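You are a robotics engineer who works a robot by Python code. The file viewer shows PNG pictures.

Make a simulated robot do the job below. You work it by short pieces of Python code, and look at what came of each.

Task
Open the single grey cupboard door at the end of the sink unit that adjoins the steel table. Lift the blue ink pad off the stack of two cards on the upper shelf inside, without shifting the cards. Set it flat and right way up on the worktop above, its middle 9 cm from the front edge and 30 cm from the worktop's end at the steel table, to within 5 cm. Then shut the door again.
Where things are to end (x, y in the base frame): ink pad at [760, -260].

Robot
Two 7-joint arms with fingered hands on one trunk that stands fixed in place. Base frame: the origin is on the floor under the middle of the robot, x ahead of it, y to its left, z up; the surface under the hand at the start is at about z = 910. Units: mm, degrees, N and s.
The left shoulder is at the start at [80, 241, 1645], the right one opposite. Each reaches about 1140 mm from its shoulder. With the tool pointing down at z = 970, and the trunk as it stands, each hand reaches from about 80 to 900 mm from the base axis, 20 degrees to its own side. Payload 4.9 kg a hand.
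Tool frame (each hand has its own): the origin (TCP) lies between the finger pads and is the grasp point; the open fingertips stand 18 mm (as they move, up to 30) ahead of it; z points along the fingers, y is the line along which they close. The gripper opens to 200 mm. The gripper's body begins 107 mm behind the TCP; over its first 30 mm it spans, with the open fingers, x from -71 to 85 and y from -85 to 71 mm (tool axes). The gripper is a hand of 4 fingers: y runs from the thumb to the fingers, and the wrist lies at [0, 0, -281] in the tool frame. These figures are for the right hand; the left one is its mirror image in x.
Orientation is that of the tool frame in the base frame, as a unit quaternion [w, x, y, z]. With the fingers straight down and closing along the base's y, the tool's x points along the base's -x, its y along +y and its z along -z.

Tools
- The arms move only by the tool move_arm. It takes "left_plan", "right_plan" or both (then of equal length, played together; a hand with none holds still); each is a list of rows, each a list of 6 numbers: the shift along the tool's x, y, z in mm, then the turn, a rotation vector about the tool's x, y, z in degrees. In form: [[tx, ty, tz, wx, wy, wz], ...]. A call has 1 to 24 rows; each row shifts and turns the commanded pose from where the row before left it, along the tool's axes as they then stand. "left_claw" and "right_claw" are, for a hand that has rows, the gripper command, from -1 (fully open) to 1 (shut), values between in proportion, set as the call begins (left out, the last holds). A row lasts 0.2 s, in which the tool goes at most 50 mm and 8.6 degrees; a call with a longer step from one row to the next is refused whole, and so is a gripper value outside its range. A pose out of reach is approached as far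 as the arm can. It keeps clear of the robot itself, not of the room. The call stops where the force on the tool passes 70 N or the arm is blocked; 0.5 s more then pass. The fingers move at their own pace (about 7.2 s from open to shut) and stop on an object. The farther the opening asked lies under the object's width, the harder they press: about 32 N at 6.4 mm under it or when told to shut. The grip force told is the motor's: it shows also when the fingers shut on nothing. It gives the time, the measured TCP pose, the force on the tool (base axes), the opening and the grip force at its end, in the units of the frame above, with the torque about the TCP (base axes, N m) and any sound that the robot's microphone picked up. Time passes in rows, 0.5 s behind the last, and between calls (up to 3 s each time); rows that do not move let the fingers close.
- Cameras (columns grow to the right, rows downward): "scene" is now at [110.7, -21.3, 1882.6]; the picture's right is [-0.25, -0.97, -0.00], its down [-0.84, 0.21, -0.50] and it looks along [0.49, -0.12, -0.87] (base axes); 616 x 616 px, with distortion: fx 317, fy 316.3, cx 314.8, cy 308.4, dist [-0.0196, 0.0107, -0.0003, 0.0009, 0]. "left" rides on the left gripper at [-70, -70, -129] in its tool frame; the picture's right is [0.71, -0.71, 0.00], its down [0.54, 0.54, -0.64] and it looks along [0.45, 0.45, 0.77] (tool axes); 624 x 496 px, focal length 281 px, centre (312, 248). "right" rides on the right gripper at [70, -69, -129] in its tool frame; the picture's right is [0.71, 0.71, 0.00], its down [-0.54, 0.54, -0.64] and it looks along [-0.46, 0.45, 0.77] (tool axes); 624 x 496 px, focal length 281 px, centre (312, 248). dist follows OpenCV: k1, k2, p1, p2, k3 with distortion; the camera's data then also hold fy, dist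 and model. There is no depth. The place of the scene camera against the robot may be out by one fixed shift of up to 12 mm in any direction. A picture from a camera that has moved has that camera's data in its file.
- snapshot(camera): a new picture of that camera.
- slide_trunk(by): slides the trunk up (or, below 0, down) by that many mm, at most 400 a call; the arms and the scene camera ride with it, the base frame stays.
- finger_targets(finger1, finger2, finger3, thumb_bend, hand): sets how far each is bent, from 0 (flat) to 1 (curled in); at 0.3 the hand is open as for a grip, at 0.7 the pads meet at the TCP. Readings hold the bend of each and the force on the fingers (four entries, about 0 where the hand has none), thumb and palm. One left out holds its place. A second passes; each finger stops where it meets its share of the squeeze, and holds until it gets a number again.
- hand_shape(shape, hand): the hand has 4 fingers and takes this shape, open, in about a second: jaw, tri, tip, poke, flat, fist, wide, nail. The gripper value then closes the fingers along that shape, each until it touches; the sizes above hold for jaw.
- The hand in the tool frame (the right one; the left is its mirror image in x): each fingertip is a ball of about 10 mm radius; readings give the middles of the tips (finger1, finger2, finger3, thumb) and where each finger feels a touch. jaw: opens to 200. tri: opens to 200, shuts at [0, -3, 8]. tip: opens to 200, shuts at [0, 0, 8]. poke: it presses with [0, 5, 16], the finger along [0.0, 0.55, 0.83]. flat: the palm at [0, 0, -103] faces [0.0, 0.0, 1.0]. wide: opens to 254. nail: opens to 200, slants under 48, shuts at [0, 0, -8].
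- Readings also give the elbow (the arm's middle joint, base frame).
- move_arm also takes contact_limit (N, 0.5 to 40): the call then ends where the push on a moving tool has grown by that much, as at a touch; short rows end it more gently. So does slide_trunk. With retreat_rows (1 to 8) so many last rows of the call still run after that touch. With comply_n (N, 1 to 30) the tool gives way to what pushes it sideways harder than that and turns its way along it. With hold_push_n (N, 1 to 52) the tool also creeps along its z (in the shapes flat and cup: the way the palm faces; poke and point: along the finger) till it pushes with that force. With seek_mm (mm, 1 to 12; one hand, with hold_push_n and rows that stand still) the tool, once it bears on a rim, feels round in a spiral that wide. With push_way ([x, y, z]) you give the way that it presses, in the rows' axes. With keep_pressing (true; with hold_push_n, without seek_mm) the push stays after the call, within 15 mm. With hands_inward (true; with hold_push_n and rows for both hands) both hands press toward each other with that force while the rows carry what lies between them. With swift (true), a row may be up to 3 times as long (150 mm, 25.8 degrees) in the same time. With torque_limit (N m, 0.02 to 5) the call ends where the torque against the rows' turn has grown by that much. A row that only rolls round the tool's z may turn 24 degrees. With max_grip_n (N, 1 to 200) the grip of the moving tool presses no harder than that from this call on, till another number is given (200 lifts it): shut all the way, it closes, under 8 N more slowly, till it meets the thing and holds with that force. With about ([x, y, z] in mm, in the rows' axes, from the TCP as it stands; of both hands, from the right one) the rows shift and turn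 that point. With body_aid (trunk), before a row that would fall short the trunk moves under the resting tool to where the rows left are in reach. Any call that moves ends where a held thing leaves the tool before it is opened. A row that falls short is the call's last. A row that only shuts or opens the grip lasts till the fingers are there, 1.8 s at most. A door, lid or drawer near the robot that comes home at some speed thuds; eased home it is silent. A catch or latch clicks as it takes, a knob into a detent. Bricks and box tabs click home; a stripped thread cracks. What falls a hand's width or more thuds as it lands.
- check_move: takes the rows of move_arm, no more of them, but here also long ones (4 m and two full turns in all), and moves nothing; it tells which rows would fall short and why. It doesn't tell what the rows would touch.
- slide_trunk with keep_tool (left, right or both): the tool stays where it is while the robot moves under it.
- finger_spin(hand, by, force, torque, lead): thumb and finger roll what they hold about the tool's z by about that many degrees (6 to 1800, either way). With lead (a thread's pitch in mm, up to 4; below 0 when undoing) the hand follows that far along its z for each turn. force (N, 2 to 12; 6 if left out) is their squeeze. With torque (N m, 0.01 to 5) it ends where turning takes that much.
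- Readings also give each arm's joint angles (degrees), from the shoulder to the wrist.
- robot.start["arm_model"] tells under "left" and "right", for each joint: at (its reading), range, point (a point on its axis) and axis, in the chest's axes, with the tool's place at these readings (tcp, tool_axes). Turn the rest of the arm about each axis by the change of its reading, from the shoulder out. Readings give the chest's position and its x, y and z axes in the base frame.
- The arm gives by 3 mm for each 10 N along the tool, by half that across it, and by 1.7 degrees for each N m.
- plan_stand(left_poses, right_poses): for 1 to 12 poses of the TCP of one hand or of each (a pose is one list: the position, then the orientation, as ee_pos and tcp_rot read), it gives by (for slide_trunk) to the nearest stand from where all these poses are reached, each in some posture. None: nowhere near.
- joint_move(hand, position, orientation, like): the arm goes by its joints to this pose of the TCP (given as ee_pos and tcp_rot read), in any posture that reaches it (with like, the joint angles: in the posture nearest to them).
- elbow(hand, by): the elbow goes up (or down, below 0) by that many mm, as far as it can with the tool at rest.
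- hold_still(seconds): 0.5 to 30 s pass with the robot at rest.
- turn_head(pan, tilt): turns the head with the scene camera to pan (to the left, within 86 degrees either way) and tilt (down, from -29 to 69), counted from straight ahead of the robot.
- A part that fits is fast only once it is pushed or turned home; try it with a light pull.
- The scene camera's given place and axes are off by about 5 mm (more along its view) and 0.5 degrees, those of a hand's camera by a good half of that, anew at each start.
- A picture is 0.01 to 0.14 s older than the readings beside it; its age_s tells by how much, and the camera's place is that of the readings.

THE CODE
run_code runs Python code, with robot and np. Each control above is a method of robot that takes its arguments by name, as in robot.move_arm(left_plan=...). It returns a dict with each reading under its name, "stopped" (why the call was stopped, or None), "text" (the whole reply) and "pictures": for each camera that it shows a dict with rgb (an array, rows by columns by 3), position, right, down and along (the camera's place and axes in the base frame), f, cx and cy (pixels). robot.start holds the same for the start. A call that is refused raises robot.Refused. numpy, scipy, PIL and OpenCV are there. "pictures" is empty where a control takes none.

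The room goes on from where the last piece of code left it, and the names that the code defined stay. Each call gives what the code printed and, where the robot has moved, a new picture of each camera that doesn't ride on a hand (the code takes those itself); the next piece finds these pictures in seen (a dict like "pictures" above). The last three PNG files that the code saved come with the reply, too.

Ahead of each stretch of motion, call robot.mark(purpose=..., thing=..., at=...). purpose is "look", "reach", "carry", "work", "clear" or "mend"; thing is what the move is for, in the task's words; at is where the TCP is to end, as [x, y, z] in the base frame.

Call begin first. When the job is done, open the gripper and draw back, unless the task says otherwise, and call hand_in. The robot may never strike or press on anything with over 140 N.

Request:
begin()

```text
The code runs in /workdir/runs/start0.
clock: 0.0
left_ee_pos: [722.7, 143.6, 1139.3]
left_tcp_rot: [-0.001, 0.0, 1.0, 0.001]
left_contact_force: [0.0, -0.1, -0.2]
left_wrist_torque: [0.02, 0.01, 0.04]
left_width: 199.7
left_grasp_force: 0.1
left_shape: jaw
left_bend: [0.3, 0.3, 0.3, 0.3]
left_finger forces: [0.0, 0.0, 0.0, 0.0, 0.1, 0.1]
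left_fingertips: [[-111.3, 0.1, 7.8], [-0.1, 110.0, 7.7], [110.1, -0.1, 8.0], [0.2, -109.9, 7.9]]
left_joint angles: [-20.8, 30.4, 17.6, 87.0, -9.7, -115.6, 91.2]
left_elbow: [329.2, 158.9, 1279.0]
right_ee_pos: [619.0, -528.4, 1103.0]
right_tcp_rot: [0.0, 0.0, 1.0, 0.001]
right_contact_force: [-0.1, -0.2, 0.5]
right_wrist_torque: [-0.01, 0.01, 0.0]
right_width: 199.9
right_grasp_force: 0.1
right_shape: jaw
right_bend: [0.3, 0.3, 0.3, 0.3]
right_finger forces: [0.1, 0.1, 0.1, 0.1, 0.0, 0.0]
right_fingertips: [[109.0, 0.3, 8.1], [0.6, 109.3, 8.3], [-109.8, 0.0, 7.7], [0.2, -109.7, 7.7]]
right_joint angles: [41.5, 23.9, -17.7, 92.0, 7.8, -114.5, -111.8]
right_elbow: [249.9, -376.1, 1252.1]
trunk travel left (down, up): [-663.0, 177.0]
chest position: [6.6, -2.9, 1645.5]
chest axes: [[1.0, -0.0002, -0.0044], [0.0002, 1.0, 0.0015], [0.0044, -0.0015, 1.0]]
head pan, tilt: [-14.3, 59.7]
at 0 s; pictures: scene
```

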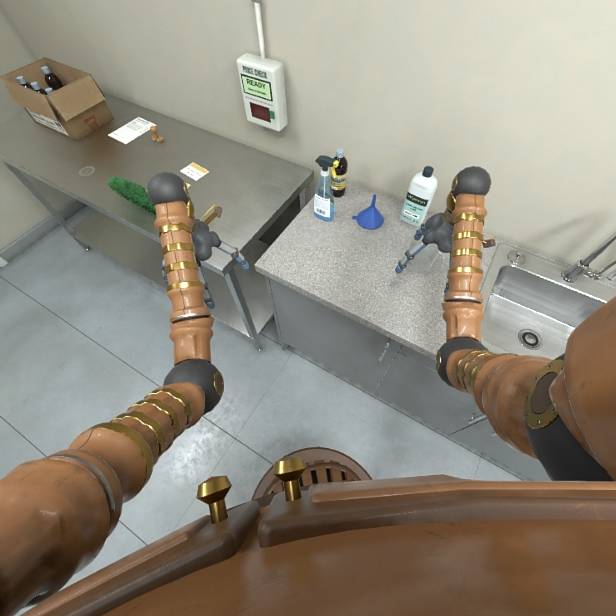

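```python
import cv2, json
from PIL import Image
s=robot.start
print({k:v for k,v in s.items() if k not in('pictures','text')})
for k,p in s['pictures'].items(): print(k,{a:b for a,b in p.items() if a!='rgb'})
def save(p,name,scale=1,crop=None):
    im=p['rgb'] if isinstance(p,dict) else p
    im=np.asarray(im).astype(np.uint8)
    if crop: im=im[crop[1]:crop[3],crop[0]:crop[2]]
    if scale!=1: im=cv2.resize(im,None,fx=scale,fy=scale,interpolation=cv2.INTER_CUBIC)
    Image.fromarray(im).save(name)
S0=s['pictures']['scene']
save(S0,'s0.png',4,(230,190,530,490))
L0=robot.snapshot(camera='left')['pictures']['left']
R0=robot.snapshot(camera='right')['pictures']['right']
save(L0,'l0.png',2);save(R0,'r0.png',2)
print({a:b for a,b in L0.items() if a!='rgb'})
print({a:b for a,b in R0.items() if a!='rgb'})
```

```text
{'stopped': None, 'clock': 0.0, 'left_ee_pos': [722.7, 143.6, 1139.3], 'left_tcp_rot': [-0.001, 0.0, 1.0, 0.001], 'left_contact_force': [0.0, -0.1, -0.2], 'left_wrist_torque': [0.02, 0.01, 0.04], 'left_width': 199.7, 'left_grasp_force': 0.1, 'left_shape': 'jaw', 'left_bend': [0.3, 0.3, 0.3, 0.3], 'left_finger forces': [0.0, 0.0, 0.0, 0.0, 0.1, 0.1], 'left_fingertips': [[-111.3, 0.1, 7.8], [-0.1, 110.0, 7.7], [110.1, -0.1, 8.0], [0.2, -109.9, 7.9]], 'left_joint angles': [-20.8, 30.4, 17.6, 87.0, -9.7, -115.6, 91.2], 'left_elbow': [329.2, 158.9, 1279.0], 'right_ee_pos': [619.0, -528.4, 1103.0], 'right_tcp_rot': [0.0, 0.0, 1.0, 0.001], 'right_contact_force': [-0.1, -0.2, 0.5], 'right_wrist_torque': [-0.01, 0.01, 0.0], 'right_width': 199.9, 'right_grasp_force': 0.1, 'right_shape': 'jaw', 'right_bend': [0.3, 0.3, 0.3, 0.3], 'right_finger forces': [0.1, 0.1, 0.1, 0.1, 0.0, 0.0], 'right_fingertips': [[109.0, 0.3, 8.1], [0.6, 109.3, 8.3], [-109.8, 0.0, 7.7], [0.2, -109.7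, 7.7]], 'right_joint angles': [41.5, 23.9, -17.7, 92.0, 7.8, -114.5, -111.8], 'right_elbow': [249.9, -376.1, 1252.1], 'trunk travel left (down, up)': [-663.0, 177.0], 'chest position': [6.6, -2.9, 1645.5], 'chest axes': [[1.0, -0.0002, -0.0044], [0.0002, 1.0, 0.0015], [0.0044, -0.0015, 1.0]], 'head pan, tilt': [-14.3, 59.7], 'arm_model': {'left': {'at': [-20.77, 30.37, 17.6, 86.97, -9.75, -115.63, 91.16], 'range': [[-107.0, 107.0], [-66.0, 124.0], [-147.0, 147.0], [2.0, 147.0], [-164.0, 164.0], [-115.0, 115.0], [-172.0, 172.0]], 'point': [[72.4, 243.5, 110.4], [72.8, 243.4, 0.1], [136.8, 219.1, -115.3], [322.1, 162.3, -364.6], [458.5, 152.5, -343.2], [710.6, 147.5, -219.8], [711.1, 147.4, -289.8]], 'axis': [[-0.0044, 0.0015, 1.0], [-0.3546, -0.935, -0.0002], [-0.4765, 0.1805, 0.8605], [-0.0947, -0.9835, 0.1539], [-0.8981, 0.0177, -0.4395], [-0.0206, -0.9998, 0.0019], [-0.0076, 0.002, 1.0]], 'slides': [False, False, False, False, False, False, False], 'tcp': [712.7, 147.0, -500.5], 'tool_axes': [[-1.0, 0.0003, -0.0076], [0.0004, 1.0, -0.002], [0.0076, -0.002, -1.0]]}, 'right': {'at': [41.45, 23.85, -17.72, 92.03, 7.84, -114.48, -111.85], 'range': [[-107.0, 107.0], [-66.0, 124.0], [-147.0, 147.0], [2.0, 147.0], [-164.0, 164.0], [-115.0, 115.0], [-172.0, 172.0]], 'point': [[72.4, -238.4, 111.1], [72.8, -238.5, 0.8], [114.0, -274.6, -121.6], [245.5, -373.2, -391.3], [370.5, -429.6, -372.8], [606.7, -524.5, -254.5], [607.2, -524.7, -324.5]], 'axis': [[0.0044, -0.0015, -1.0], [-0.662, -0.7495, -0.0018], [0.3071, -0.269, -0.9129], [-0.4225, -0.898, 0.1225], [0.8413, -0.3383, 0.4215], [-0.3726, -0.928, -0.0011], [0.0077, -0.0019, -1.0]], 'slides': [False, False, False, False, False, False, False], 'tcp': [608.9, -525.1, -535.2], 'tool_axes': [[-1.0, 0.0005, -0.0077], [0.0005, 1.0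, -0.0019], [0.0077, -0.0019, -1.0]]}}}
scene {'position': array([ 110.7,  -21.3, 1882.6]), 'right': array([-2.475e-01, -9.689e-01, -3.000e-04]), 'down': array([-0.8383,  0.2143, -0.5013]), 'along': array([ 0.4858, -0.1238, -0.8653]), 'f': 317.0, 'cx': 314.8, 'cy': 308.4, 'fy': 316.3, 'dist': array([-0.0196,  0.0107, -0.0003,  0.0009,  0.    ]), 'model': 'radial', 'age_s': 0.015}
right {'position': array([ 548.2, -599. , 1230.9]), 'right': array([-7.065e-01,  7.077e-01,  7.000e-04]), 'down': array([0.5422, 0.5407, 0.6432]), 'along': array([ 0.4549,  0.4547, -0.7657]), 'f': 281.1, 'cx': 312.0, 'cy': 248.0, 'age_s': 0.046}
left {'position': array([ 791.4,   73.1, 1268.5]), 'right': array([-7.074e-01, -7.068e-01, -6.000e-04]), 'down': array([-0.5402,  0.5401,  0.6454]), 'along': array([-0.4557,  0.4569, -0.7639]), 'f': 281.1, 'cx': 312.0, 'cy': 248.0, 'age_s': 0.022}
{'position': array([ 791.4,   73.1, 1268.5]), 'right': array([-7.074e-01, -7.068e-01, -6.000e-04]), 'down': array([-0.5402,  0.5401,  0.6454]), 'along': array([-0.4557,  0.4569, -0.7639]), 'f': 281.1, 'cx': 312.0, 'cy': 248.0, 'age_s': 0.022}
{'position': array([ 548.2, -599. , 1230.9]), 'right': array([-7.065e-01,  7.077e-01,  7.000e-04]), 'down': array([0.5422, 0.5407, 0.6432]), 'along': array([ 0.4549,  0.4547, -0.7657]), 'f': 281.1, 'cx': 312.0, 'cy': 248.0, 'age_s': 0.046}
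at 0 s; pictures: s0.png, l0.png, r0.png
```

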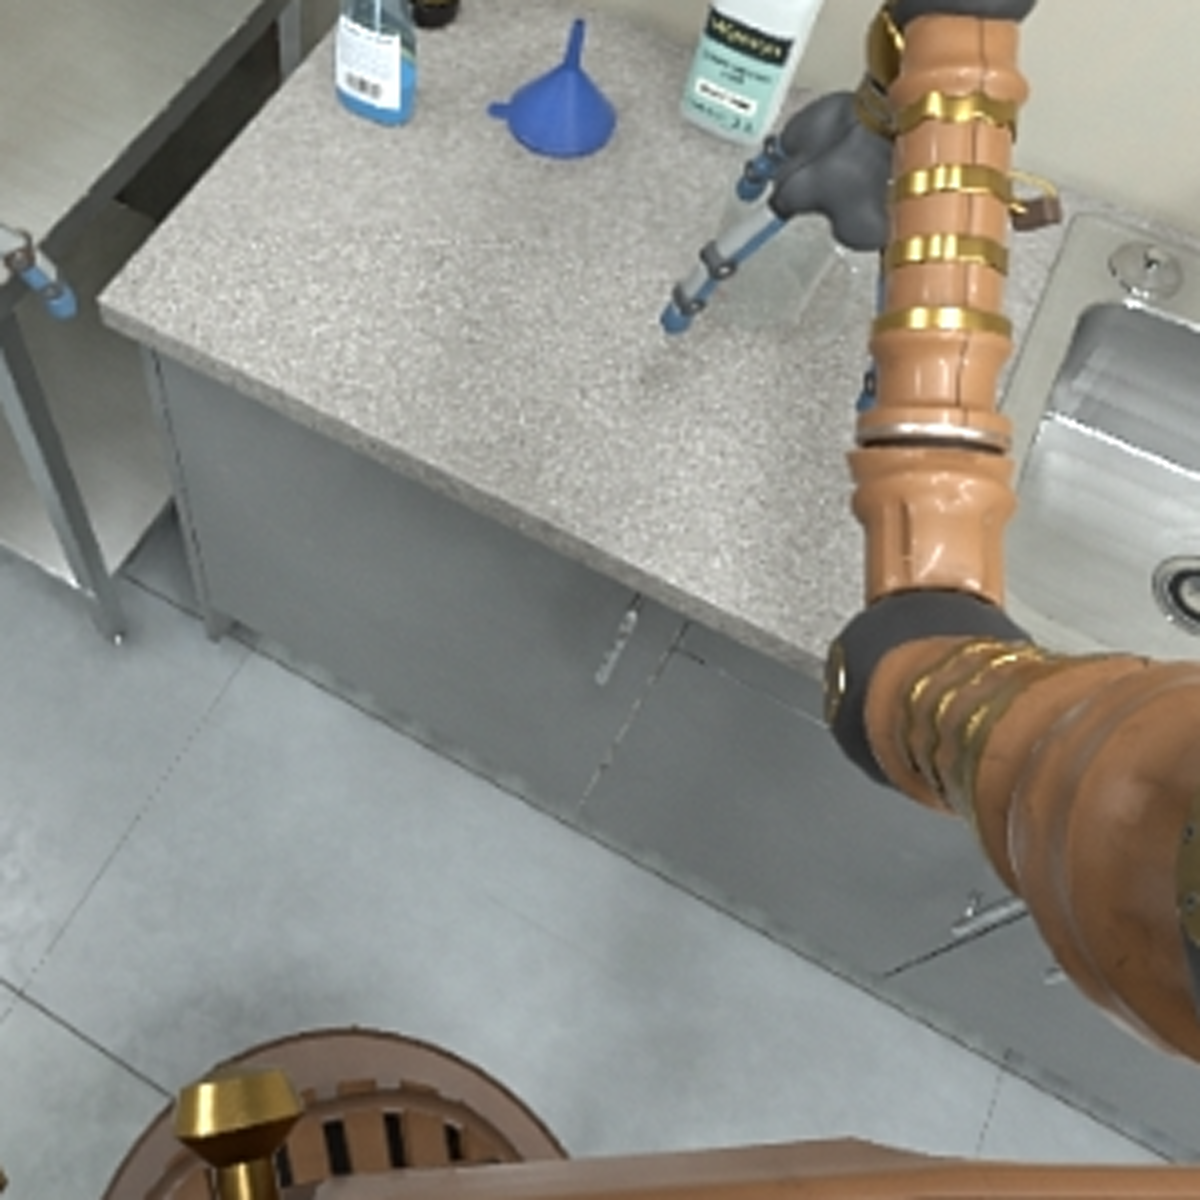

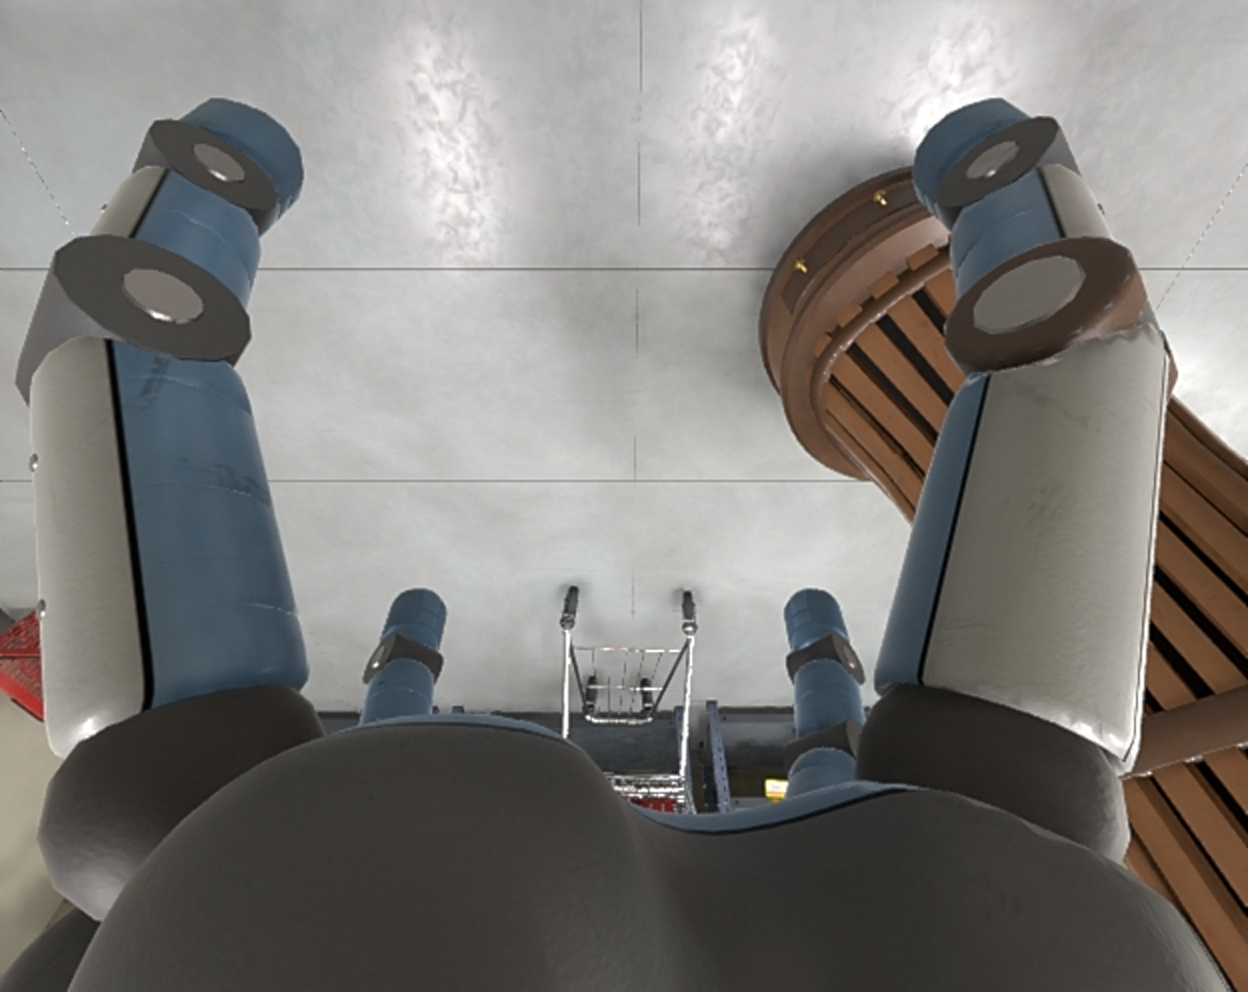

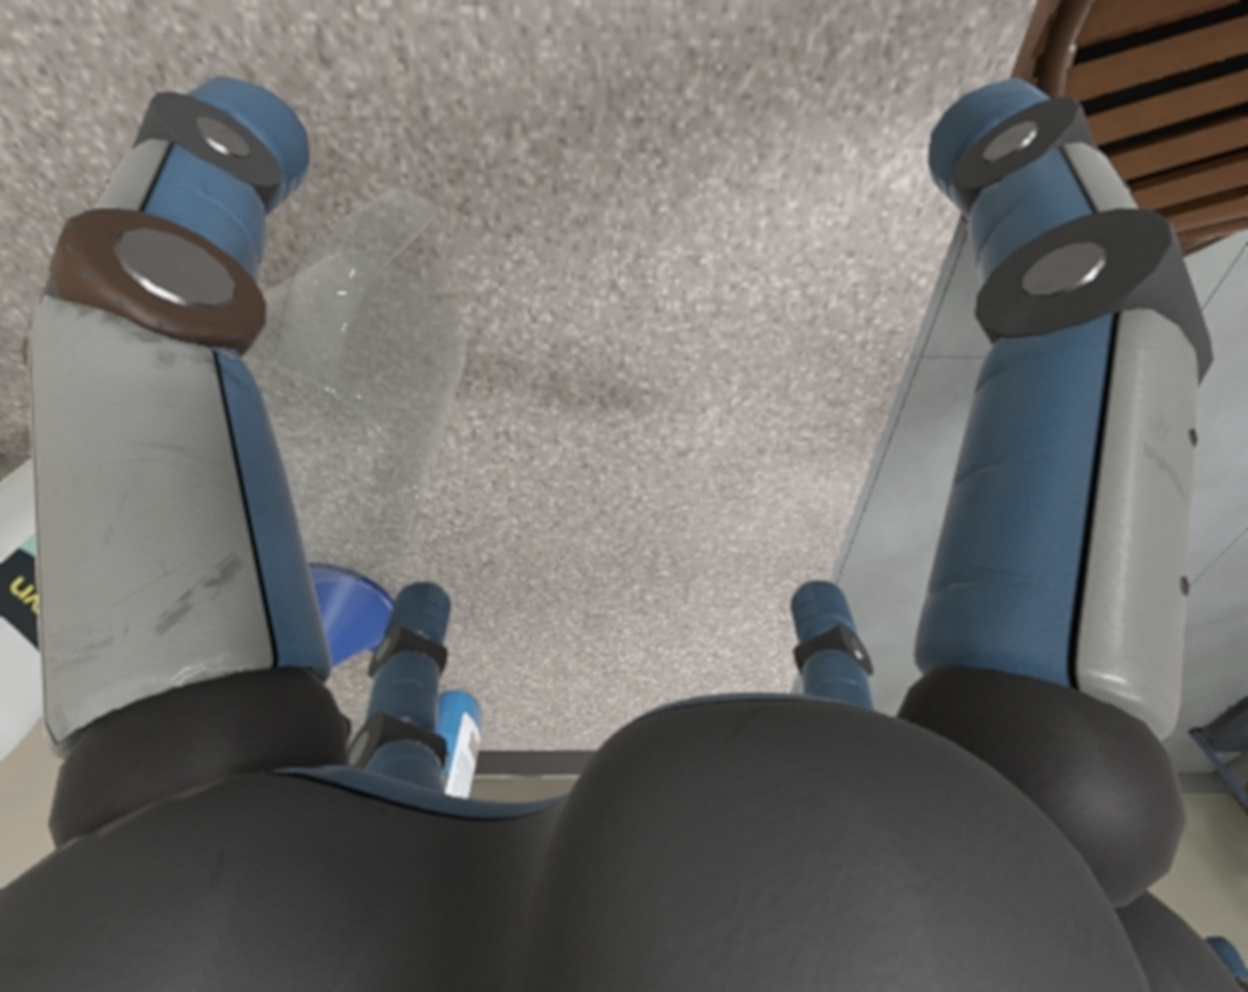

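```python
from scipy.spatial.transform import Rotation as Rot
np.set_printoptions(precision=1,suppress=True,linewidth=160)
def ray(p,u,v):
    fx=p['f'];fy=p.get('fy',fx)
    if 'dist' in p and p['dist'] is not None:
        K=np.array([[fx,0,p['cx']],[0,fy,p['cy']],[0,0,1]])
        x,y=cv2.undistortPoints(np.array([[[u,v]]],float),K,np.array(p['dist'],float))[0,0]
    else: x=(u-p['cx'])/fx;y=(v-p['cy'])/fy
    d=x*np.array(p['right'])+y*np.array(p['down'])+np.array(p['along'])
    return np.array(p['position'],float),d/np.linalg.norm(d)
def bp(p,u,v,z):
    o,d=ray(p,u,v);return o+d*(z-o[2])/d[2]
def bpl(p,u,v,P0,n):
    o,d=ray(p,u,v);return o+d*np.dot(P0-o,n)/np.dot(d,n)
def proj(p,P):
    q=np.array(P,float)-p['position'];c=np.array([q@p['right'],q@p['down'],q@p['along']])
    fx=p['f'];fy=p.get('fy',fx)
    K=np.array([[fx,0,p['cx']],[0,fy,p['cy']],[0,0,1]])
    d=np.array(p['dist'],float) if p.get('dist') is not None else np.zeros(5)
    return cv2.projectPoints(c[None],np.zeros(3),np.zeros(3),K,d)[0][0,0]
def c4(x,y): return (230+(x+.5)/4-.5,190+(y+.5)/4-.5)
for n,pt,z in [('corner',(100,298),910),('edge',(500,497),910),('edge',(826,658),910),('end',(330,28),910),('foot',(215,640),0),('plinth',(580,820),0),('plinth',(884,976),0),('plinth',(580,820),100),('plinth',(884,976),100),('foot',(215,640),100),('glass',(740,320),910),('glass',(800,325),910),('funnel',(562,120),910),('spray',(375,105),910),('tableleg',(118,640),0),('base',(355,1028),0)]:
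    print(n,z,bp(S0,*c4(*pt),z))
save(S0,'s0.png',10,(350,320,450,420))
save(S0,'s1.png',8,(220,230,340,370))
```

```text
corner 910 [906.3  15.9 910. ]
edge 910 [ 600.5 -290.4  910. ]
edge 910 [ 390.  -502.7  910. ]
end 910 [1220.4 -291.9  910. ]
foot 0 [921.9 -20.7   0. ]
plinth 0 [ 505.2 -487.8    0. ]
plinth 0 [ 191.5 -826.4    0. ]
plinth 100 [ 484.3 -463.   100. ]
plinth 100 [ 187.2 -783.6  100. ]
foot 100 [878.8 -20.7 100. ]
glass 910 [ 728.5 -572.5  910. ]
glass 910 [ 708.9 -625.7  910. ]
funnel 910 [1021.2 -495.6  910. ]
spray 910 [1091.7 -309.3  910. ]
tableleg 0 [960.1 129.6   0. ]
base 0 [310.8 -91.7   0. ]
at 0 s; pictures: s0.png, s1.png
```

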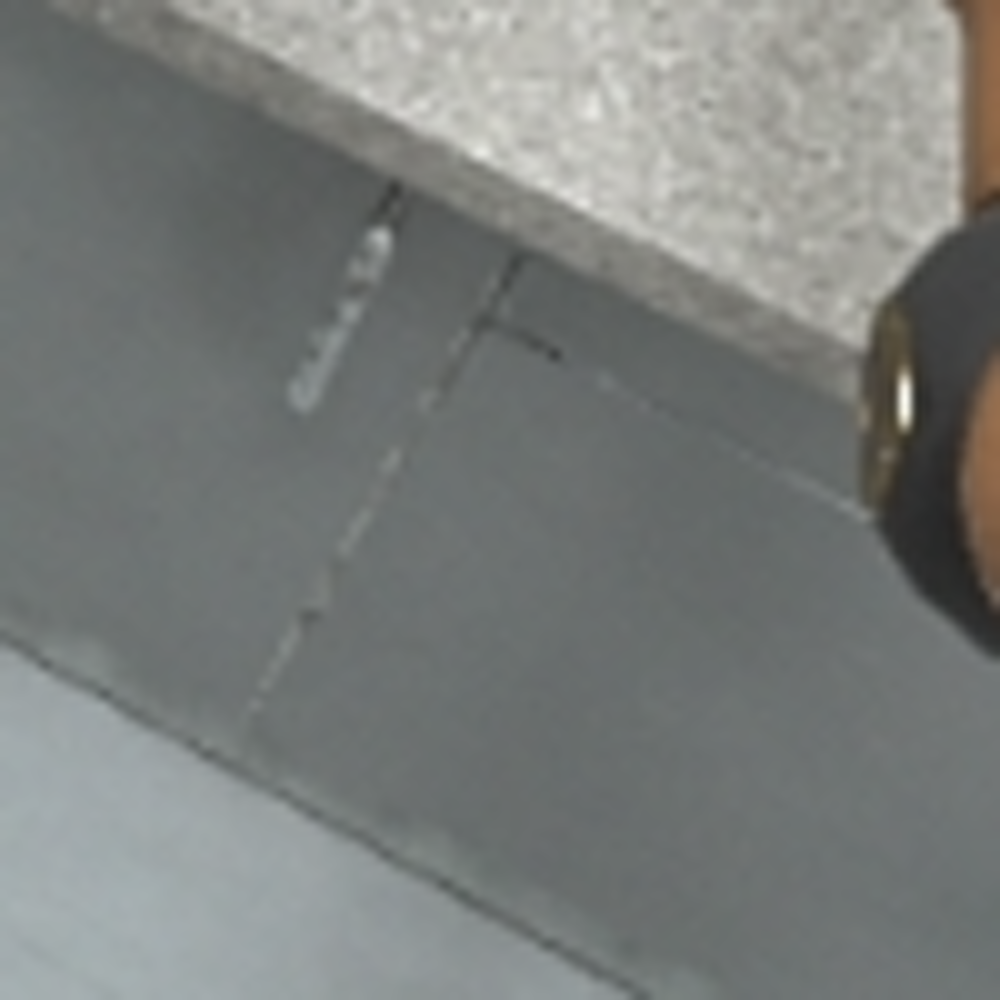

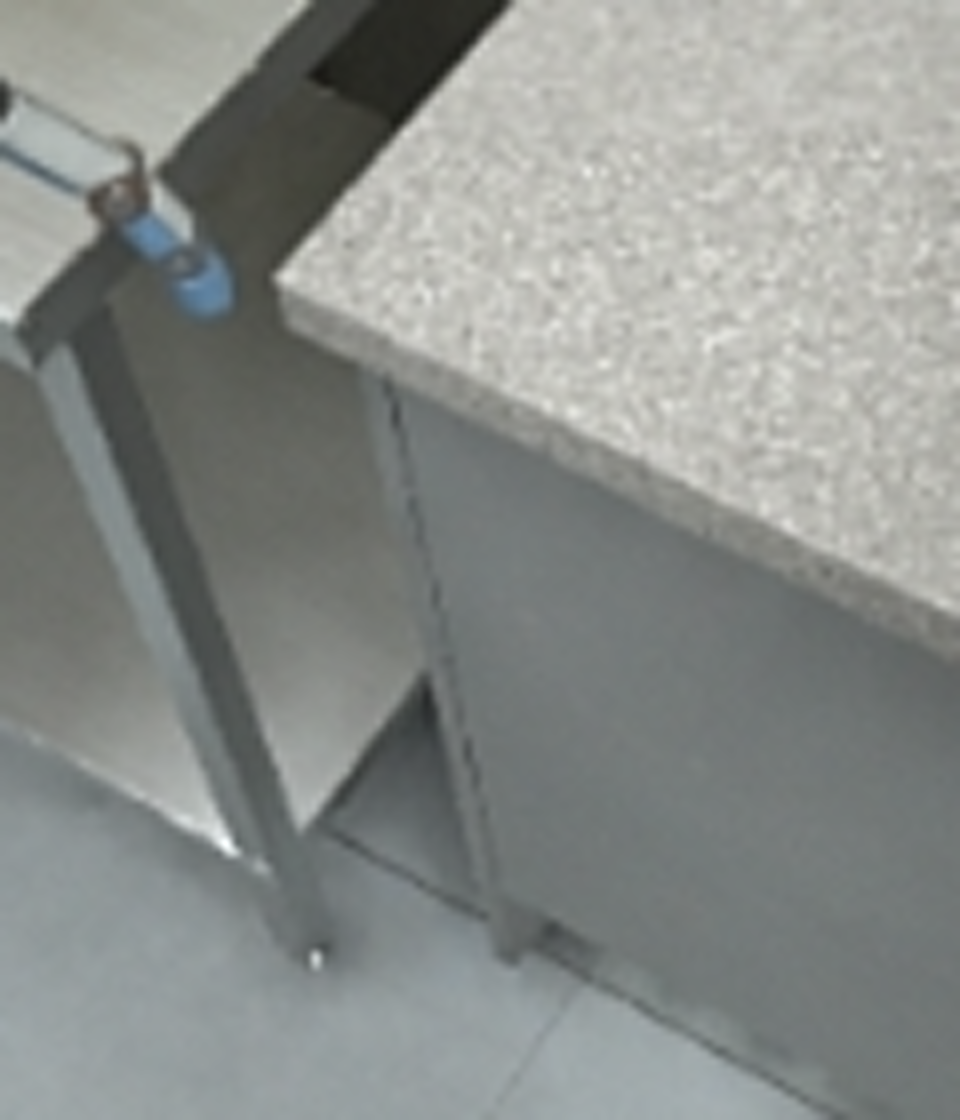

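```python
C0=np.array([908.,16.,0]);U=np.array([-1,-1,0])/2**.5;N=np.array([1,-1,0])/2**.5;Z=np.array([0,0,1.])
def W(a,b,z): return C0+a*U+b*N+z*Z
def AB(P): q=np.array(P,float)-C0;return np.array([q@U,q@N,q[2]])
def cc(x,y,x0,y0,s): return (x0+(x+.5)/s-.5,y0+(y+.5)/s-.5)
for b in (20,35):
  print('b',b)
  for n,pt in [('gap top',(522,257)),('gap junction',(482,322)),('gap bot',(245,735)),('door bot line',(240,765))]:
    print(n,AB(bpl(S0,*cc(*pt,350,320,10),W(0,b,0),N)))
  for n,pt in [('hinge gap',(388,385)),('hinge gap',(470,790)),('side outer',(362,372)),('side outer',(497,960)),('side in',(520,962))]:
    print(n,AB(bpl(S0,*cc(*pt,220,230,8),W(0,b,0),N)))
for b in (-15,0,10):
  for n,pt in [('h top',(381,238)),('h bot',(301,402))]:
    print(n,AB(bpl(S0,*cc(*pt,350,320,10),W(0,b,0),N)))
print('top under',AB(bpl(S0,*cc(286,322,220,230,8),W(0,0,0),N)))
def axd(p,u,v):
    o,d=ray(p,u,v);t=-(o[:2]@d[:2])/(d[:2]@d[:2]);P=o+t*d;return np.linalg.norm(P[:2]),P[2]
for pt in [(760,330),(785,410),(830,465),(880,482),(910,520),(1170,400),(1246,460)]: print(pt,axd(L0,pt[0]/2,pt[1]/2))
for pt in [(1190,255),(1246,230)]: print(pt,axd(R0,pt[0]/2,pt[1]/2))
for pt in [(760,310),(800,225),(900,170)]: print(pt,np.linalg.norm(bp(L0,pt[0]/2,pt[1]/2,0)[:2]))
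r=robot.check_move(left_plan=[[100,0,0,0,0,0]]);print(r)
```

```text
b 20
gap top [626.6  20.  819.2]
gap junction [626.1  20.  756.7]
gap bot [629.9  20.  178.1]
door bot line [635.9  20.  127.6]
hinge gap [ 35.7  20.  819.4]
hinge gap [ 29.6  20.  346.4]
side outer [ 19.4  20.  819.3]
side outer [17.5 20.  35.2]
side in [41.6 20.  60.7]
b 35
gap top [627.6  35.  790.6]
gap junction [627.1  35.  726.4]
gap bot [631.   35.  132.2]
door bot line [637.1  35.   80.4]
hinge gap [ 20.8  35.  790.8]
hinge gap [ 14.5  35.  305. ]
side outer [  4.   35.  790.7]
side outer [  2.1  35.  -14.5]
side in [26.9 35.  11.6]
h top [579.6 -15.  850.4]
h bot [579.9 -15.  689.3]
h top [579.3   0.  820.7]
h bot [579.6   0.  655. ]
h top [579.1  10.  801. ]
h bot [579.4  10.  632.2]
top under [ -4.5   0.  868.5]
(760, 330) (np.float64(277.26357042691006), np.float64(-200.19062558719065))
(785, 410) (np.float64(296.456557083303), np.float64(209.4443343229609))
(830, 465) (np.float64(259.6140702331518), np.float64(416.957861536952))
(880, 482) (np.float64(196.5355177785069), np.float64(492.1793720915457))
(910, 520) (np.float64(184.8213573862308), np.float64(596.4011277214784))
(1170, 400) (np.float64(161.88201504655586), np.float64(649.0072651996805))
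(1246, 460) (np.float64(156.5225599067546), np.float64(768.6709271428015))
(1190, 255) (np.float64(208.4430884364687), np.float64(457.0507678867026))
(1246, 230) (np.float64(165.37221165770703), np.float64(486.5980049489384))
(760, 310) 298.53356075266146
(800, 225) 302.9150650380959
(900, 170) 289.66146140294717
{'stopped': None, 'text': 'every row is in reach\nleft fingertips at the last pose, as now bent (base frame): [[731.0, 145.0, 1132.0], [621.0, 255.0, 1132.0], [511.0, 145.0, 1132.0], [621.0, 35.0, 1132.0]]', 'every row is in reach': '', 'left fingertips at the last pose, as now bent (base frame)': [[731.0, 145.0, 1132.0], [621.0, 255.0, 1132.0], [511.0, 145.0, 1132.0], [621.0, 35.0, 1132.0]], 'pictures': {}}
at 0 s; pictures: scene
```

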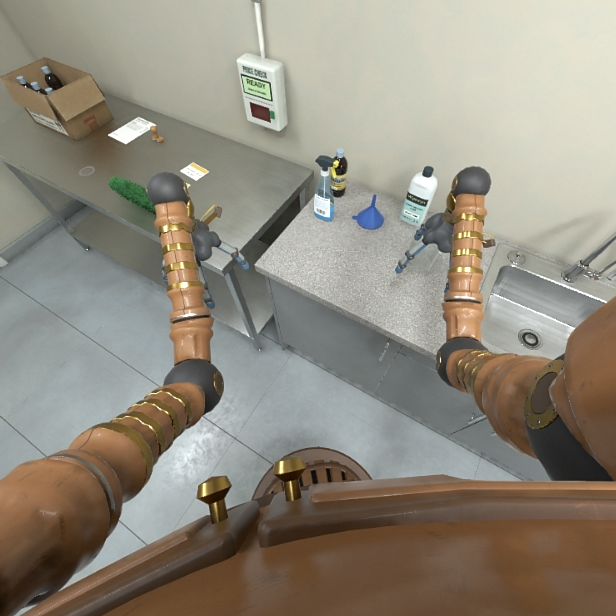

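```python
AM=s['arm_model']
def chest_of(r): return np.array(r['chest position'],float),np.array(r['chest axes'],float).T
def fk(h,q,ch):
    m=AM[h];R=ch[1].copy();t=ch[0].copy();pts=[];ax=[]
    for i in range(7):
        p=np.array(m['point'][i]);a=np.array(m['axis'][i]);a=a/np.linalg.norm(a)
        pts.append(R@p+t);ax.append(R@a)
        Ri=Rot.from_rotvec(a*np.radians(q[i]-m['at'][i])).as_matrix()
        t=t+R@(p-Ri@p);R=R@Ri
    return R@np.array(m['tcp'])+t,R@np.array(m['tool_axes']).T,np.array(pts),np.array(ax)
def Rq(q): return Rot.from_quat([q[1],q[2],q[3],q[0]]).as_matrix()
def qR(R): q=Rot.from_matrix(R).as_quat();return [q[3],q[0],q[1],q[2]]
def pose(r,h): return np.array(r[h+'_ee_pos'],float),Rq(r[h+'_tcp_rot'])
for h in('left','right'):
    P,R,pts,ax=fk(h,s[h+'_joint angles'],chest_of(s));print(P,s[h+'_ee_pos'],pts[3],s[h+'_elbow'],pts[5])
def ik(h,q,P,R,ch,it=40,mid=0.0):
    q=np.array(q,float);rg=np.array(AM[h]['range'])
    for k in range(it):
        p,r,pts,ax=fk(h,q,ch)
        e=np.r_[(P-p)/300,Rot.from_matrix(R@r.T).as_rotvec()]
        if np.linalg.norm(e)<1e-3 and k>2:break
        J=np.vstack([np.cross(ax,p-pts).T/300,ax.T])
        x=(q-rg.mean(1))/((rg[:,1]-rg[:,0])/2)
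        Ji=J.T@np.linalg.inv(J@J.T+1e-4*np.eye(6))
        dq=Ji@e+(np.eye(7)-Ji@J)@(-(mid if k<3 else 0)*x-0.1*np.sign(x)*np.clip((abs(x)-.9)*10,0,2))
        dq*=min(1,0.2/max(1e-9,abs(dq).max()))
        q=np.clip(q+np.degrees(dq),rg[:,0],rg[:,1])
    return q,np.linalg.norm(e),pts
def ori(yaw,pitch,roll=0):
    # tool z along yaw (base), pitched down; roll 0: x down, y left
    R=Rot.from_euler('z',yaw,degrees=True)*Rot.from_euler('y',90+pitch,degrees=True)*Rot.from_euler('z',roll,degrees=True)
    return R.as_matrix()
def sim(h,q,poses,ch,every=1,mid=0.0):
    for i,(P,R) in enumerate(poses):
        q,e,pts=ik(h,q,P,R,ch,mid=mid)
        if every and (i%every==0 or i==len(poses)-1): print(i,'q',q.round(0),'e%.3f'%e,'tcp',AB(P).round(0),'elb',AB(pts[3]).round(0),'r%.0f'%np.linalg.norm(pts[3][:2]),'wr',AB(pts[5]).round(0),'r%.0f'%np.linalg.norm(pts[5][:2]),'fore r%.0f'%min(np.linalg.norm((pts[3]+(pts[5]-pts[3])*t)[:2]) for t in np.linspace(0,1,11)))
    return q
print(ori(0,90))
ch0=chest_of(s);ch1=(ch0[0]-400*Z,ch0[1])
HINGE=W(25,30,0);HND=W(580,-5,730)
def doorpt(P,phi): return HINGE+Rot.from_euler('z',-phi,degrees=True).apply(P-HINGE)
PL,RL=pose(s,'left')
Rpre=ori(-60,10,0);Ppre=HND-100*Rpre[:,2]
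ps=[(PL+(Ppre+400*Z-PL)*t,ori(-60*t,90-80*t,0)) for t in np.linspace(0,1,17)[1:]]
q=sim('left',s['left_joint angles'],ps,ch0,3)
q=sim('left',q,[(Ppre+(HND-Ppre)*t,Rpre) for t in(0,.5,1)],ch1)
q=sim('left',q,[(doorpt(HND,f),ori(-60-f,10,0)) for f in range(0,85,5)],ch1,2)
```

```text
[ 717.5  144.1 1142.6] [722.7, 143.6, 1139.3] [ 327.3  159.7 1279.9] [329.2, 158.9, 1279.0] [ 716.2  144.5 1423.3]
[ 612.9 -528.3 1107.2] [619.0, -528.4, 1103.0] [ 250.4 -376.  1252.8] [249.9, -376.1, 1252.1] [ 612.  -527.9 1387.9]
[[-1.  0.  0.]
 [ 0.  1.  0.]
 [-0.  0. -1.]]
0 q [ -24.   26.   17.   93.   -9. -113.   91.] e0.000 tcp [  73. -214. 1140.] elb [ 332. -529. 1263.] r337 wr [  89. -232. 1419.] r691 fore r337
3 q [ -33.   14.   14.  109.   -5. -102.   92.] e0.000 tcp [ 169. -191. 1141.] elb [ 387. -605. 1221.] r268 wr [ 217. -274. 1405.] r563 fore r268
6 q [-39.   2.   9. 118.  -3. -85.  93.] e0.000 tcp [ 266. -168. 1143.] elb [ 415. -685. 1201.] r245 wr [ 317. -321. 1373.] r457 fore r245
9 q [-44.  -6.   4. 120.  -2. -64.  93.] e0.000 tcp [ 362. -146. 1144.] elb [ 424. -752. 1197.] r259 wr [ 390. -359. 1325.] r379 fore r239
12 q [-48. -11.   1. 115.   2. -40.  88.] e0.000 tcp [ 458. -123. 1146.] elb [ 424. -786. 1198.] r277 wr [ 442. -377. 1265.] r331 fore r222
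15 q [-58. -10.   4. 105.  21. -17.  70.] e0.000 tcp [ 555. -100. 1147.] elb [ 416. -777. 1198.] r278 wr [ 483. -367. 1196.] r314 fore r211
0 q [-58. -10.   4. 105.  21. -17.  70.] e0.000 tcp [ 555. -100.  747.] elb [ 416. -777.  798.] r278 wr [ 483. -367.  796.] r314 fore r211
1 q [-59.  -3.   4.  98.  21. -15.  69.] e0.000 tcp [567. -53. 739.] elb [ 428. -729.  797.] r246 wr [ 496. -320.  787.] r349 fore r207
2 q [-59.   3.   4.  90.  23. -14.  66.] e0.000 tcp [580.  -5. 730.] elb [ 440. -681.  801.] r219 wr [ 508. -272.  779.] r387 fore r203
0 q [-59.   3.   4.  90.  23. -14.  66.] e0.000 tcp [580.  -5. 730.] elb [ 440. -681.  801.] r219 wr [ 508. -272.  779.] r387 fore r203
2 q [-55.  -8.   6. 101.  58. -25.  31.] e0.000 tcp [ 565. -101.  730.] elb [ 419. -765.  797.] r270 wr [ 449. -351.  779.] r346 fore r225
4 q [-55. -17.  14. 108.  76. -40.  15.] e0.000 tcp [ 535. -193.  730.] elb [ 401. -832.  806.] r323 wr [ 376. -419.  779.] r349 fore r265
6 q [-54. -22.  23. 111.  87. -58.   7.] e0.000 tcp [ 488. -278.  730.] elb [ 390. -875.  817.] r359 wr [ 293. -473.  779.] r394 fore r314
8 q [-55. -23.  36. 109.  93. -79.   2.] e0.000 tcp [ 428. -354.  730.] elb [ 379. -885.  822.] r374 wr [ 201. -512.  779.] r467 fore r357
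10 q [ -59.  -19.   53.  102.   95. -103.   -2.] e0.000 tcp [ 355. -418.  730.] elb [ 365. -855.  815.] r365 wr [ 104. -534.  779.] r557 fore r365
12 q [ -87.  -24.   81.   91.  102. -113.   -7.] e0.001 tcp [ 272. -468.  730.] elb [ 279. -847.  834.] r433 wr [   5. -540.  779.] r655 fore r433
14 q [-107.  -47.   78.   75.  122. -109.  -24.] e0.062 tcp [ 182. -504.  730.] elb [ 122. -861.  937.] r579 wr [-102. -549.  779.] r759 fore r579
16 q [-107.  -57.   75.   56.  127. -115.  -40.] e0.501 tcp [  87. -523.  730.] elb [  82. -883.  993.] r624 wr [-219. -694.  779.] r875 fore r624
at 0 s; pictures: none, as the robot has not moved
```

```python
CMD={h:pose(s,h) for h in('left','right')}
def rows_of(start,poses):
    P,R=start;out=[]
    for p,r in poses:
        out.append([float(x) for x in np.r_[R.T@(p-P),np.degrees(Rot.from_matrix(R.T@r).as_rotvec())]]);P,R=p,r
    return out
def ease(n):
    w=np.minimum(1,np.minimum(np.arange(1,n+1),np.arange(n,0,-1))/3.);return np.cumsum(w)/w.sum()
def line(A,B,n):
    rv=Rot.from_matrix(A[1].T@B[1]).as_rotvec()
    return [(A[0]+(B[0]-A[0])*t,A[1]@Rot.from_rotvec(rv*t).as_matrix()) for t in ease(n)]
def mx(rows): a=np.array(rows);return np.linalg.norm(a[:,:3],axis=1).max(),np.linalg.norm(a[:,3:],axis=1).max()
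HND=W(580,-5,745)
Rpre=ori(-58,0,-45);Ppre=HND-110*Rpre[:,2]
n=20
PLs=[(PL+(Ppre+400*Z-PL)*t,ori(-58*t,90-90*t,-45*t)) for t in ease(n)]
print(mx(rows_of(CMD['left'],PLs)))
q=sim('left',s['left_joint angles'],PLs,ch0,5)
app=[(Ppre+(HND-Ppre)*t,Rpre) for t in(.5,1)]
q=sim('left',q,app,ch1)
def yawf(f): return np.interp(f,[0,15,75],[-58,-73,-100])
arc=[(doorpt(HND,f),ori(yawf(f),0,-45)) for f in range(5,80,5)]
q=sim('left',q,arc,ch1,2)
up=lambda ps:[(p+400*Z,r) for p,r in ps]
print(robot.check_move(left_plan=rows_of(CMD['left'],PLs[3::4]+up(app+arc)))['text'])
print(robot.plan_stand(left_poses=[list(p)+qR(r) for p,r in app+arc[::2]])['text'])
PR,RR=pose(s,'right')
Pw=W(790,-120,1130)
PRs=[(PR+(Pw-PR)*t,ori(-5*t,90-45*t,-20*t)) for t in ease(n)]
print(mx(rows_of(CMD['right'],PRs)))
q=sim('right',s['right_joint angles'],PRs,ch0,4)
ent=line((Pw-400*Z,PRs[-1][1]),(W(450,-70,690),ori(-10,40,-20)),8)+line((W(450,-70,690),ori(-10,40,-20)),(W(330,150,625),ori(-15,40,-20)),6)
q=sim('right',q,ent,ch1,2)
print(robot.check_move(right_plan=rows_of(CMD['right'],PRs[3::4]+up(ent)))['text'])
print(robot.check_move(left_plan=rows_of(CMD['left'],PLs),right_plan=rows_of(CMD['right'],PRs))['text'])
```

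```text
(np.float64(29.217875123390765), np.float64(6.286250945106724))
0 q [ -22.   30.   18.   88.  -10. -114.   92.] e0.000 tcp [  50. -219. 1139.] elb [ 316. -515. 1276.] r357 wr [  56. -225. 1420.] r722 fore r357
5 q [-37.  10.  16. 113.  -5. -97. 105.] e0.000 tcp [ 184. -191. 1141.] elb [ 399. -631. 1212.] r254 wr [ 241. -295. 1395.] r532 fore r254
10 q [-46.  -8.   8. 121.  -4. -64. 121.] e0.000 tcp [ 327. -161. 1142.] elb [ 421. -763. 1197.] r267 wr [ 374. -370. 1323.] r382 fore r247
15 q [-50. -14.   1. 112.  -3. -23. 131.] e0.000 tcp [ 470. -130. 1144.] elb [ 420. -814. 1202.] r297 wr [ 454. -401. 1217.] r304 fore r218
19 q [-69. -12.  11. 100.   9.   2. 129.] e0.000 tcp [ 555. -112. 1145.] elb [ 400. -786. 1199.] r298 wr [ 492. -386. 1145.] r293 fore r212
0 q [-84.  -5.  26.  93.   6.   1. 131.] e0.000 tcp [568. -59. 745.] elb [ 413. -733.  797.] r262 wr [ 505. -332.  745.] r334 fore r212
1 q [-107.    4.   72.   89. -124.    7.  172.] e1.475 tcp [580.  -5. 745.] elb [ 449. -690.  800.] r213 wr [ 417. -279.  757.] r424 fore r209
0 q [ -88.   74.  147.   92. -150.   90.  172.] e0.004 tcp [575. -53. 745.] elb [ 699. -425. 1087.] r211 wr [ 488. -320.  745.] r352 fore r211
2 q [ -87.   71.  147.  101. -157.  109.  172.] e0.085 tcp [ 552. -147.  745.] elb [ 684. -424. 1064.] r209 wr [ 415. -387.  751.] r341 fore r209
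4 q [ -86.   65.  147.  108. -156.  115.  172.] e0.247 tcp [ 513. -236.  745.] elb [ 666. -435. 1025.] r196 wr [ 351. -461.  756.] r347 fore r194
6 q [ -82.   55.  147.  113. -155.  115.  172.] e0.630 tcp [ 460. -317.  745.] elb [ 619. -453.  962.] r181 wr [ 271. -556.  761.] r390 fore r181
8 q [ -74.   42.  140.  116. -151.  115.  172.] e1.061 tcp [ 393. -387.  745.] elb [ 537. -489.  893.] r183 wr [ 166. -647.  796.] r488 fore r183
10 q [ -70.   25.  126.  112. -131.  115.  172.] e1.261 tcp [ 315. -445.  745.] elb [ 466. -577.  831.] r195 wr [  65. -682.  835.] r591 fore r195
12 q [ -91.    3.  128.   97. -100.  115.  172.] e1.044 tcp [ 228. -488.  745.] elb [ 404. -722.  798.] r266 wr [  -8. -668.  792.] r662 fore r266
14 q [-107.  -66.   44.   77.   -8.   83.  172.] e0.128 tcp [ 135. -515.  745.] elb [  64. -905. 1036.] r651 wr [ -70. -669.  722.] r724 fore r651
left hand would fall short: row 7, 8, 9, 10, 19, 20, 21, 22 (row 7: joint 1, 7 at its end (1 is at the shoulder); short by 20.0 mm and 0.0 degrees; another posture of the arm reaches the last pose; with body_aid the robot looks for a place from which the rows are in reach)
left fingertips at the last pose, as now bent (base frame): [[522.0, 265.0, 1222.0], [522.0, 265.0, 1067.0], [369.0, 292.0, 1066.0], [369.0, 292.0, 1222.0]]
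by: -400.0
(np.float64(20.13578648770683), np.float64(2.664091545140612))
0 q [  42.   23.  -18.   92.    8. -114. -112.] e0.000 tcp [ 593.  175. 1104.] elb [ 744. -192. 1251.] r448 wr [ 596.  172. 1384.] r805 fore r448
4 q [  49.   10.  -18.  111.    9. -112. -121.] e0.000 tcp [ 634.  114. 1109.] elb [ 764. -286. 1212.] r362 wr [ 668.   79. 1385.] r709 fore r362
8 q [  55.   -4.  -13.  126.   12. -106. -134.] e0.000 tcp [ 679.   47. 1115.] elb [ 760. -396. 1197.] r258 wr [ 744.  -24. 1379.] r614 fore r258
12 q [  61.  -18.   -5.  136.   22.  -98. -150.] e0.000 tcp [ 723.  -20. 1121.] elb [ 736. -501. 1208.] r154 wr [ 816. -125. 1364.] r532 fore r154
16 q [  63.  -30.   10.  140.   41.  -90. -166.] e0.000 tcp [ 768.  -87. 1127.] elb [ 717. -589. 1239.] r76 wr [ 885. -224. 1342.] r468 fore r76
19 q [  54.  -37.   22.  140.   53.  -82. -171.] e0.000 tcp [ 790. -120. 1130.] elb [ 745. -644. 1267.] r93 wr [ 918. -272. 1329.] r446 fore r93
0 q [  51.  -39.   20.  140.   51.  -78. -168.] e0.000 tcp [ 771. -117.  728.] elb [ 758. -657.  875.] r108 wr [ 899. -271.  925.] r436 fore r108
2 q [  47.  -43.    5.  141.   37.  -65. -159.] e0.000 tcp [ 677. -103.  717.] elb [ 763. -676.  888.] r119 wr [ 803. -264.  909.] r397 fore r114
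4 q [  50.  -41.  -15.  137.   18.  -56. -149.] e0.000 tcp [563. -87. 703.] elb [ 733. -667.  884.] r88 wr [ 688. -255.  890.] r377 fore r75
6 q [  57.  -39.  -32.  130.    3.  -50. -140.] e0.000 tcp [469. -73. 692.] elb [ 695. -650.  877.] r46 wr [ 593. -248.  874.] r388 fore r38
8 q [  61.  -36.  -38.  126.   -1.  -49. -137.] e0.000 tcp [440. -52. 685.] elb [ 679. -627.  866.] r26 wr [ 562. -229.  865.] r412 fore r26
10 q [  74.  -24.  -54.  112.   -7.  -48. -126.] e0.000 tcp [390.  40. 658.] elb [ 663. -525.  826.] r106 wr [ 506. -141.  838.] r511 fore r106
12 q [ 107.  -16.  -90.   95.  -11.  -45. -117.] e0.050 tcp [340. 132. 630.] elb [ 639. -426.  816.] r206 wr [442. -60. 811.] r608 fore r206
13 q [ 107.  -22.  -90.   92.  -11.  -43. -125.] e0.323 tcp [330. 150. 625.] elb [ 601. -445.  831.] r192 wr [398. -85. 805.] r603 fore r192
every row is in reach
right fingertips at the last pose, as now bent (base frame): [[711.0, -343.0, 942.0], [788.0, -219.0, 992.0], [858.0, -305.0, 1099.0], [781.0, -430.0, 1050.0]]
every row is in reach
left fingertips at the last pose, as now bent (base frame): [[505.0, -261.0, 1224.0], [505.0, -262.0, 1068.0], [373.0, -344.0, 1068.0], [373.0, -344.0, 1224.0]]
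right fingertips at the last pose, as now bent (base frame): [[193.0, -488.0, 1053.0], [251.0, -352.0, 1099.0], [344.0, -426.0, 1198.0], [286.0, -562.0, 1153.0]]
at 0 s; pictures: scene
```

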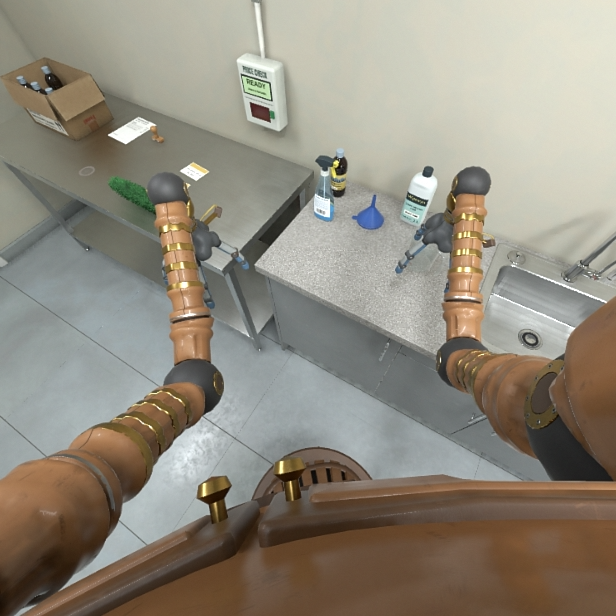

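```python
for pit,rol,y0 in [(12,-45,-58),(12,45,-58),(8,45,-58),(15,-45,-58)]:
    Rpre=ori(y0,pit,rol);Ppre=HND-110*Rpre[:,2]
    PLs=[(PL+(Ppre+400*Z-PL)*t,ori(y0*t,90-(90-pit)*t,rol*t)) for t in ease(n)]
    app=[(Ppre+(HND-Ppre)*t,Rpre) for t in(.5,1)]
    arc=[(doorpt(HND,f),ori(yawf(f),pit,rol)) for f in range(5,80,5)]
    print(pit,rol,y0)
    q=sim('left',s['left_joint angles'],PLs,ch0,0);q=sim('left',q,app+arc,ch1,4)
    print(robot.check_move(left_plan=rows_of(CMD['left'],PLs[3::4]+up(app+arc)))['text'].split('\n')[0])
    for ye in(-105,-110,-115):
        arc=[(doorpt(HND,f),ori(np.interp(f,[0,15,75],[y0,y0-15,ye]),pit,rol)) for f in range(5,80,5)]
        print(ye,robot.check_move(left_plan=rows_of(CMD['left'],PLs[3::4]+up(app+arc)))['text'].split('\n')[0])
```

```text
12 -45 -58
0 q [-56.  -4.   0. 102.   7. -20. 128.] e0.000 tcp [568. -57. 756.] elb [ 429. -732.  797.] r246 wr [ 506. -325.  815.] r339 fore r202
4 q [-55. -13.   8. 109.  57. -32.  78.] e0.000 tcp [ 552. -147.  745.] elb [ 411. -805.  801.] r299 wr [ 423. -390.  803.] r333 fore r238
8 q [-54. -32.  23. 119.  86. -49.  56.] e0.000 tcp [ 460. -317.  745.] elb [ 378. -941.  844.] r415 wr [ 294. -536.  803.] r371 fore r332
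12 q [-57. -36.  48. 112. 105. -77.  44.] e0.000 tcp [ 315. -445.  745.] elb [ 345. -976.  869.] r463 wr [ 117. -635.  803.] r536 fore r448
16 q [ -84.  -38.   83.   86.  114. -101.   35.] e0.000 tcp [ 135. -515.  745.] elb [ 226. -928.  889.] r521 wr [ -90. -673.  803.] r745 fore r521
left hand would fall short: row 6, 7, 8 (row 6: the arm would meet the other arm; short by 29.0 mm and 0.0 degrees; another posture of the arm reaches the last pose; with body_aid the robot looks for a place from which the rows are in reach)
-105 left hand would fall short: row 6, 7, 8 (row 6: the arm would meet the other arm; short by 29.0 mm and 0.0 degrees; another posture of the arm reaches the last pose; with body_aid the robot looks for a place from which the rows are in reach)
-110 left hand would fall short: row 6, 7, 8 (row 6: the arm would meet the other arm; short by 29.0 mm and 0.0 degrees; another posture of the arm reaches the last pose; with body_aid the robot looks for a place from which the rows are in reach)
-115 left hand would fall short: row 6, 7, 8 (row 6: the arm would meet the other arm; short by 29.0 mm and 0.0 degrees; another posture of the arm reaches the last pose; with body_aid the robot looks for a place from which the rows are in reach)
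12 45 -58
0 q [-55.  -4.  -1. 102.   7. -20.  38.] e0.000 tcp [568. -57. 756.] elb [ 430. -732.  797.] r246 wr [ 506. -325.  815.] r339 fore r202
4 q [-53. -13.   7. 109.  57. -32. -12.] e0.000 tcp [ 552. -147.  745.] elb [ 413. -805.  801.] r296 wr [ 423. -390.  803.] r333 fore r236
8 q [-53. -31.  22. 119.  85. -50. -34.] e0.000 tcp [ 460. -317.  745.] elb [ 385. -939.  843.] r409 wr [ 294. -536.  803.] r371 fore r330
12 q [-56. -35.  48. 112. 104. -78. -46.] e0.000 tcp [ 315. -445.  745.] elb [ 353. -971.  865.] r454 wr [ 117. -635.  803.] r536 fore r442
16 q [ -84.  -36.   84.   86.  112. -102.  -54.] e0.000 tcp [ 135. -515.  745.] elb [ 232. -922.  882.] r512 wr [ -90. -673.  803.] r745 fore r512
left hand would fall short: row 6, 7, 8 (row 6: the arm would meet the other arm; short by 31.0 mm and 0.0 degrees; another posture of the arm reaches the last pose; with body_aid the robot looks for a place from which the rows are in reach)
-105 left hand would fall short: row 6, 7, 8 (row 6: the arm would meet the other arm; short by 31.0 mm and 0.0 degrees; another posture of the arm reaches the last pose; with body_aid the robot looks for a place from which the rows are in reach)
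-110 left hand would fall short: row 6, 7, 8 (row 6: the arm would meet the other arm; short by 31.0 mm and 0.0 degrees; another posture of the arm reaches the last pose; with body_aid the robot looks for a place from which the rows are in reach)
-115 left hand would fall short: row 6, 7, 8 (row 6: the arm would meet the other arm; short by 31.0 mm and 0.0 degrees; another posture of the arm reaches the last pose; with body_aid the robot looks for a place from which the rows are in reach)
8 45 -58
0 q [-59.  -4.   3.  99.   9. -13.  36.] e0.000 tcp [568. -58. 753.] elb [ 427. -736.  797.] r250 wr [ 505. -329.  792.] r336 fore r203
4 q [-58. -14.  11. 107.  68. -28. -22.] e0.000 tcp [ 552. -147.  745.] elb [ 404. -807.  801.] r306 wr [ 422. -393.  784.] r332 fore r243
8 q [-57. -32.  24. 117.  94. -47. -42.] e0.000 tcp [ 460. -317.  745.] elb [ 370. -942.  846.] r421 wr [ 292. -539.  784.] r373 fore r337
12 q [-59. -37.  48. 109. 110. -76. -50.] e0.000 tcp [ 315. -445.  745.] elb [ 335. -978.  873.] r471 wr [ 115. -638.  784.] r539 fore r456
16 q [ -86.  -39.   81.   83.  119. -100.  -58.] e0.000 tcp [ 135. -515.  745.] elb [ 215. -929.  895.] r530 wr [ -93. -675.  784.] r748 fore r530
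left hand would fall short: row 6, 7, 8 (row 6: the arm would meet the other arm; short by 13.0 mm and 0.0 degrees; another posture of the arm reaches the last pose; with body_aid the robot looks for a place from which the rows are in reach)
-105 left hand would fall short: row 6, 7, 8 (row 6: the arm would meet the other arm; short by 13.0 mm and 0.0 degrees; another posture of the arm reaches the last pose; with body_aid the robot looks for a place from which the rows are in reach)
-110 left hand would fall short: row 6, 7, 8 (row 6: the arm would meet the other arm; short by 13.0 mm and 0.0 degrees; another posture of the arm reaches the last pose; with body_aid the robot looks for a place from which the rows are in reach)
-115 left hand would fall short: row 6, 7, 8 (row 6: the arm would meet the other arm; short by 13.0 mm and 0.0 degrees; another posture of the arm reaches the last pose; with body_aid the robot looks for a place from which the rows are in reach)
15 -45 -58
0 q [-56.  -3.  -0. 104.   5. -26. 130.] e0.000 tcp [568. -57. 759.] elb [ 430. -727.  797.] r243 wr [ 507. -321.  832.] r343 fore r202
4 q [-54. -13.   7. 111.  50. -35.  85.] e0.000 tcp [ 552. -147.  745.] elb [ 413. -801.  800.] r295 wr [ 425. -387.  818.] r334 fore r236
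8 q [-54. -31.  23. 121.  80. -50.  61.] e0.000 tcp [ 460. -317.  745.] elb [ 381. -939.  843.] r412 wr [ 296. -534.  818.] r370 fore r330
12 q [-57. -36.  48. 114. 101. -77.  46.] e0.000 tcp [ 315. -445.  745.] elb [ 348. -976.  869.] r461 wr [ 120. -633.  818.] r534 fore r445
16 q [ -83.  -37.   83.   89.  111. -101.   37.] e0.000 tcp [ 135. -515.  745.] elb [ 230. -929.  887.] r518 wr [ -87. -671.  818.] r742 fore r518
left hand would fall short: row 6, 7, 8 (row 6: the arm would meet the other arm; short by 44.0 mm and 0.0 degrees; another posture of the arm reaches the last pose; with body_aid the robot looks for a place from which the rows are in reach)
-105 left hand would fall short: row 6, 7, 8 (row 6: the arm would meet the other arm; short by 44.0 mm and 0.0 degrees; another posture of the arm reaches the last pose; with body_aid the robot looks for a place from which the rows are in reach)
-110 left hand would fall short: row 6, 7, 8 (row 6: the arm would meet the other arm; short by 44.0 mm and 0.0 degrees; another posture of the arm reaches the last pose; with body_aid the robot looks for a place from which the rows are in reach)
-115 left hand would fall short: row 6, 7, 8 (row 6: the arm would meet the other arm; short by 44.0 mm and 0.0 degrees; another posture of the arm reaches the last pose; with body_aid the robot looks for a place from which the rows are in reach)
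at 0 s; pictures: scene
```

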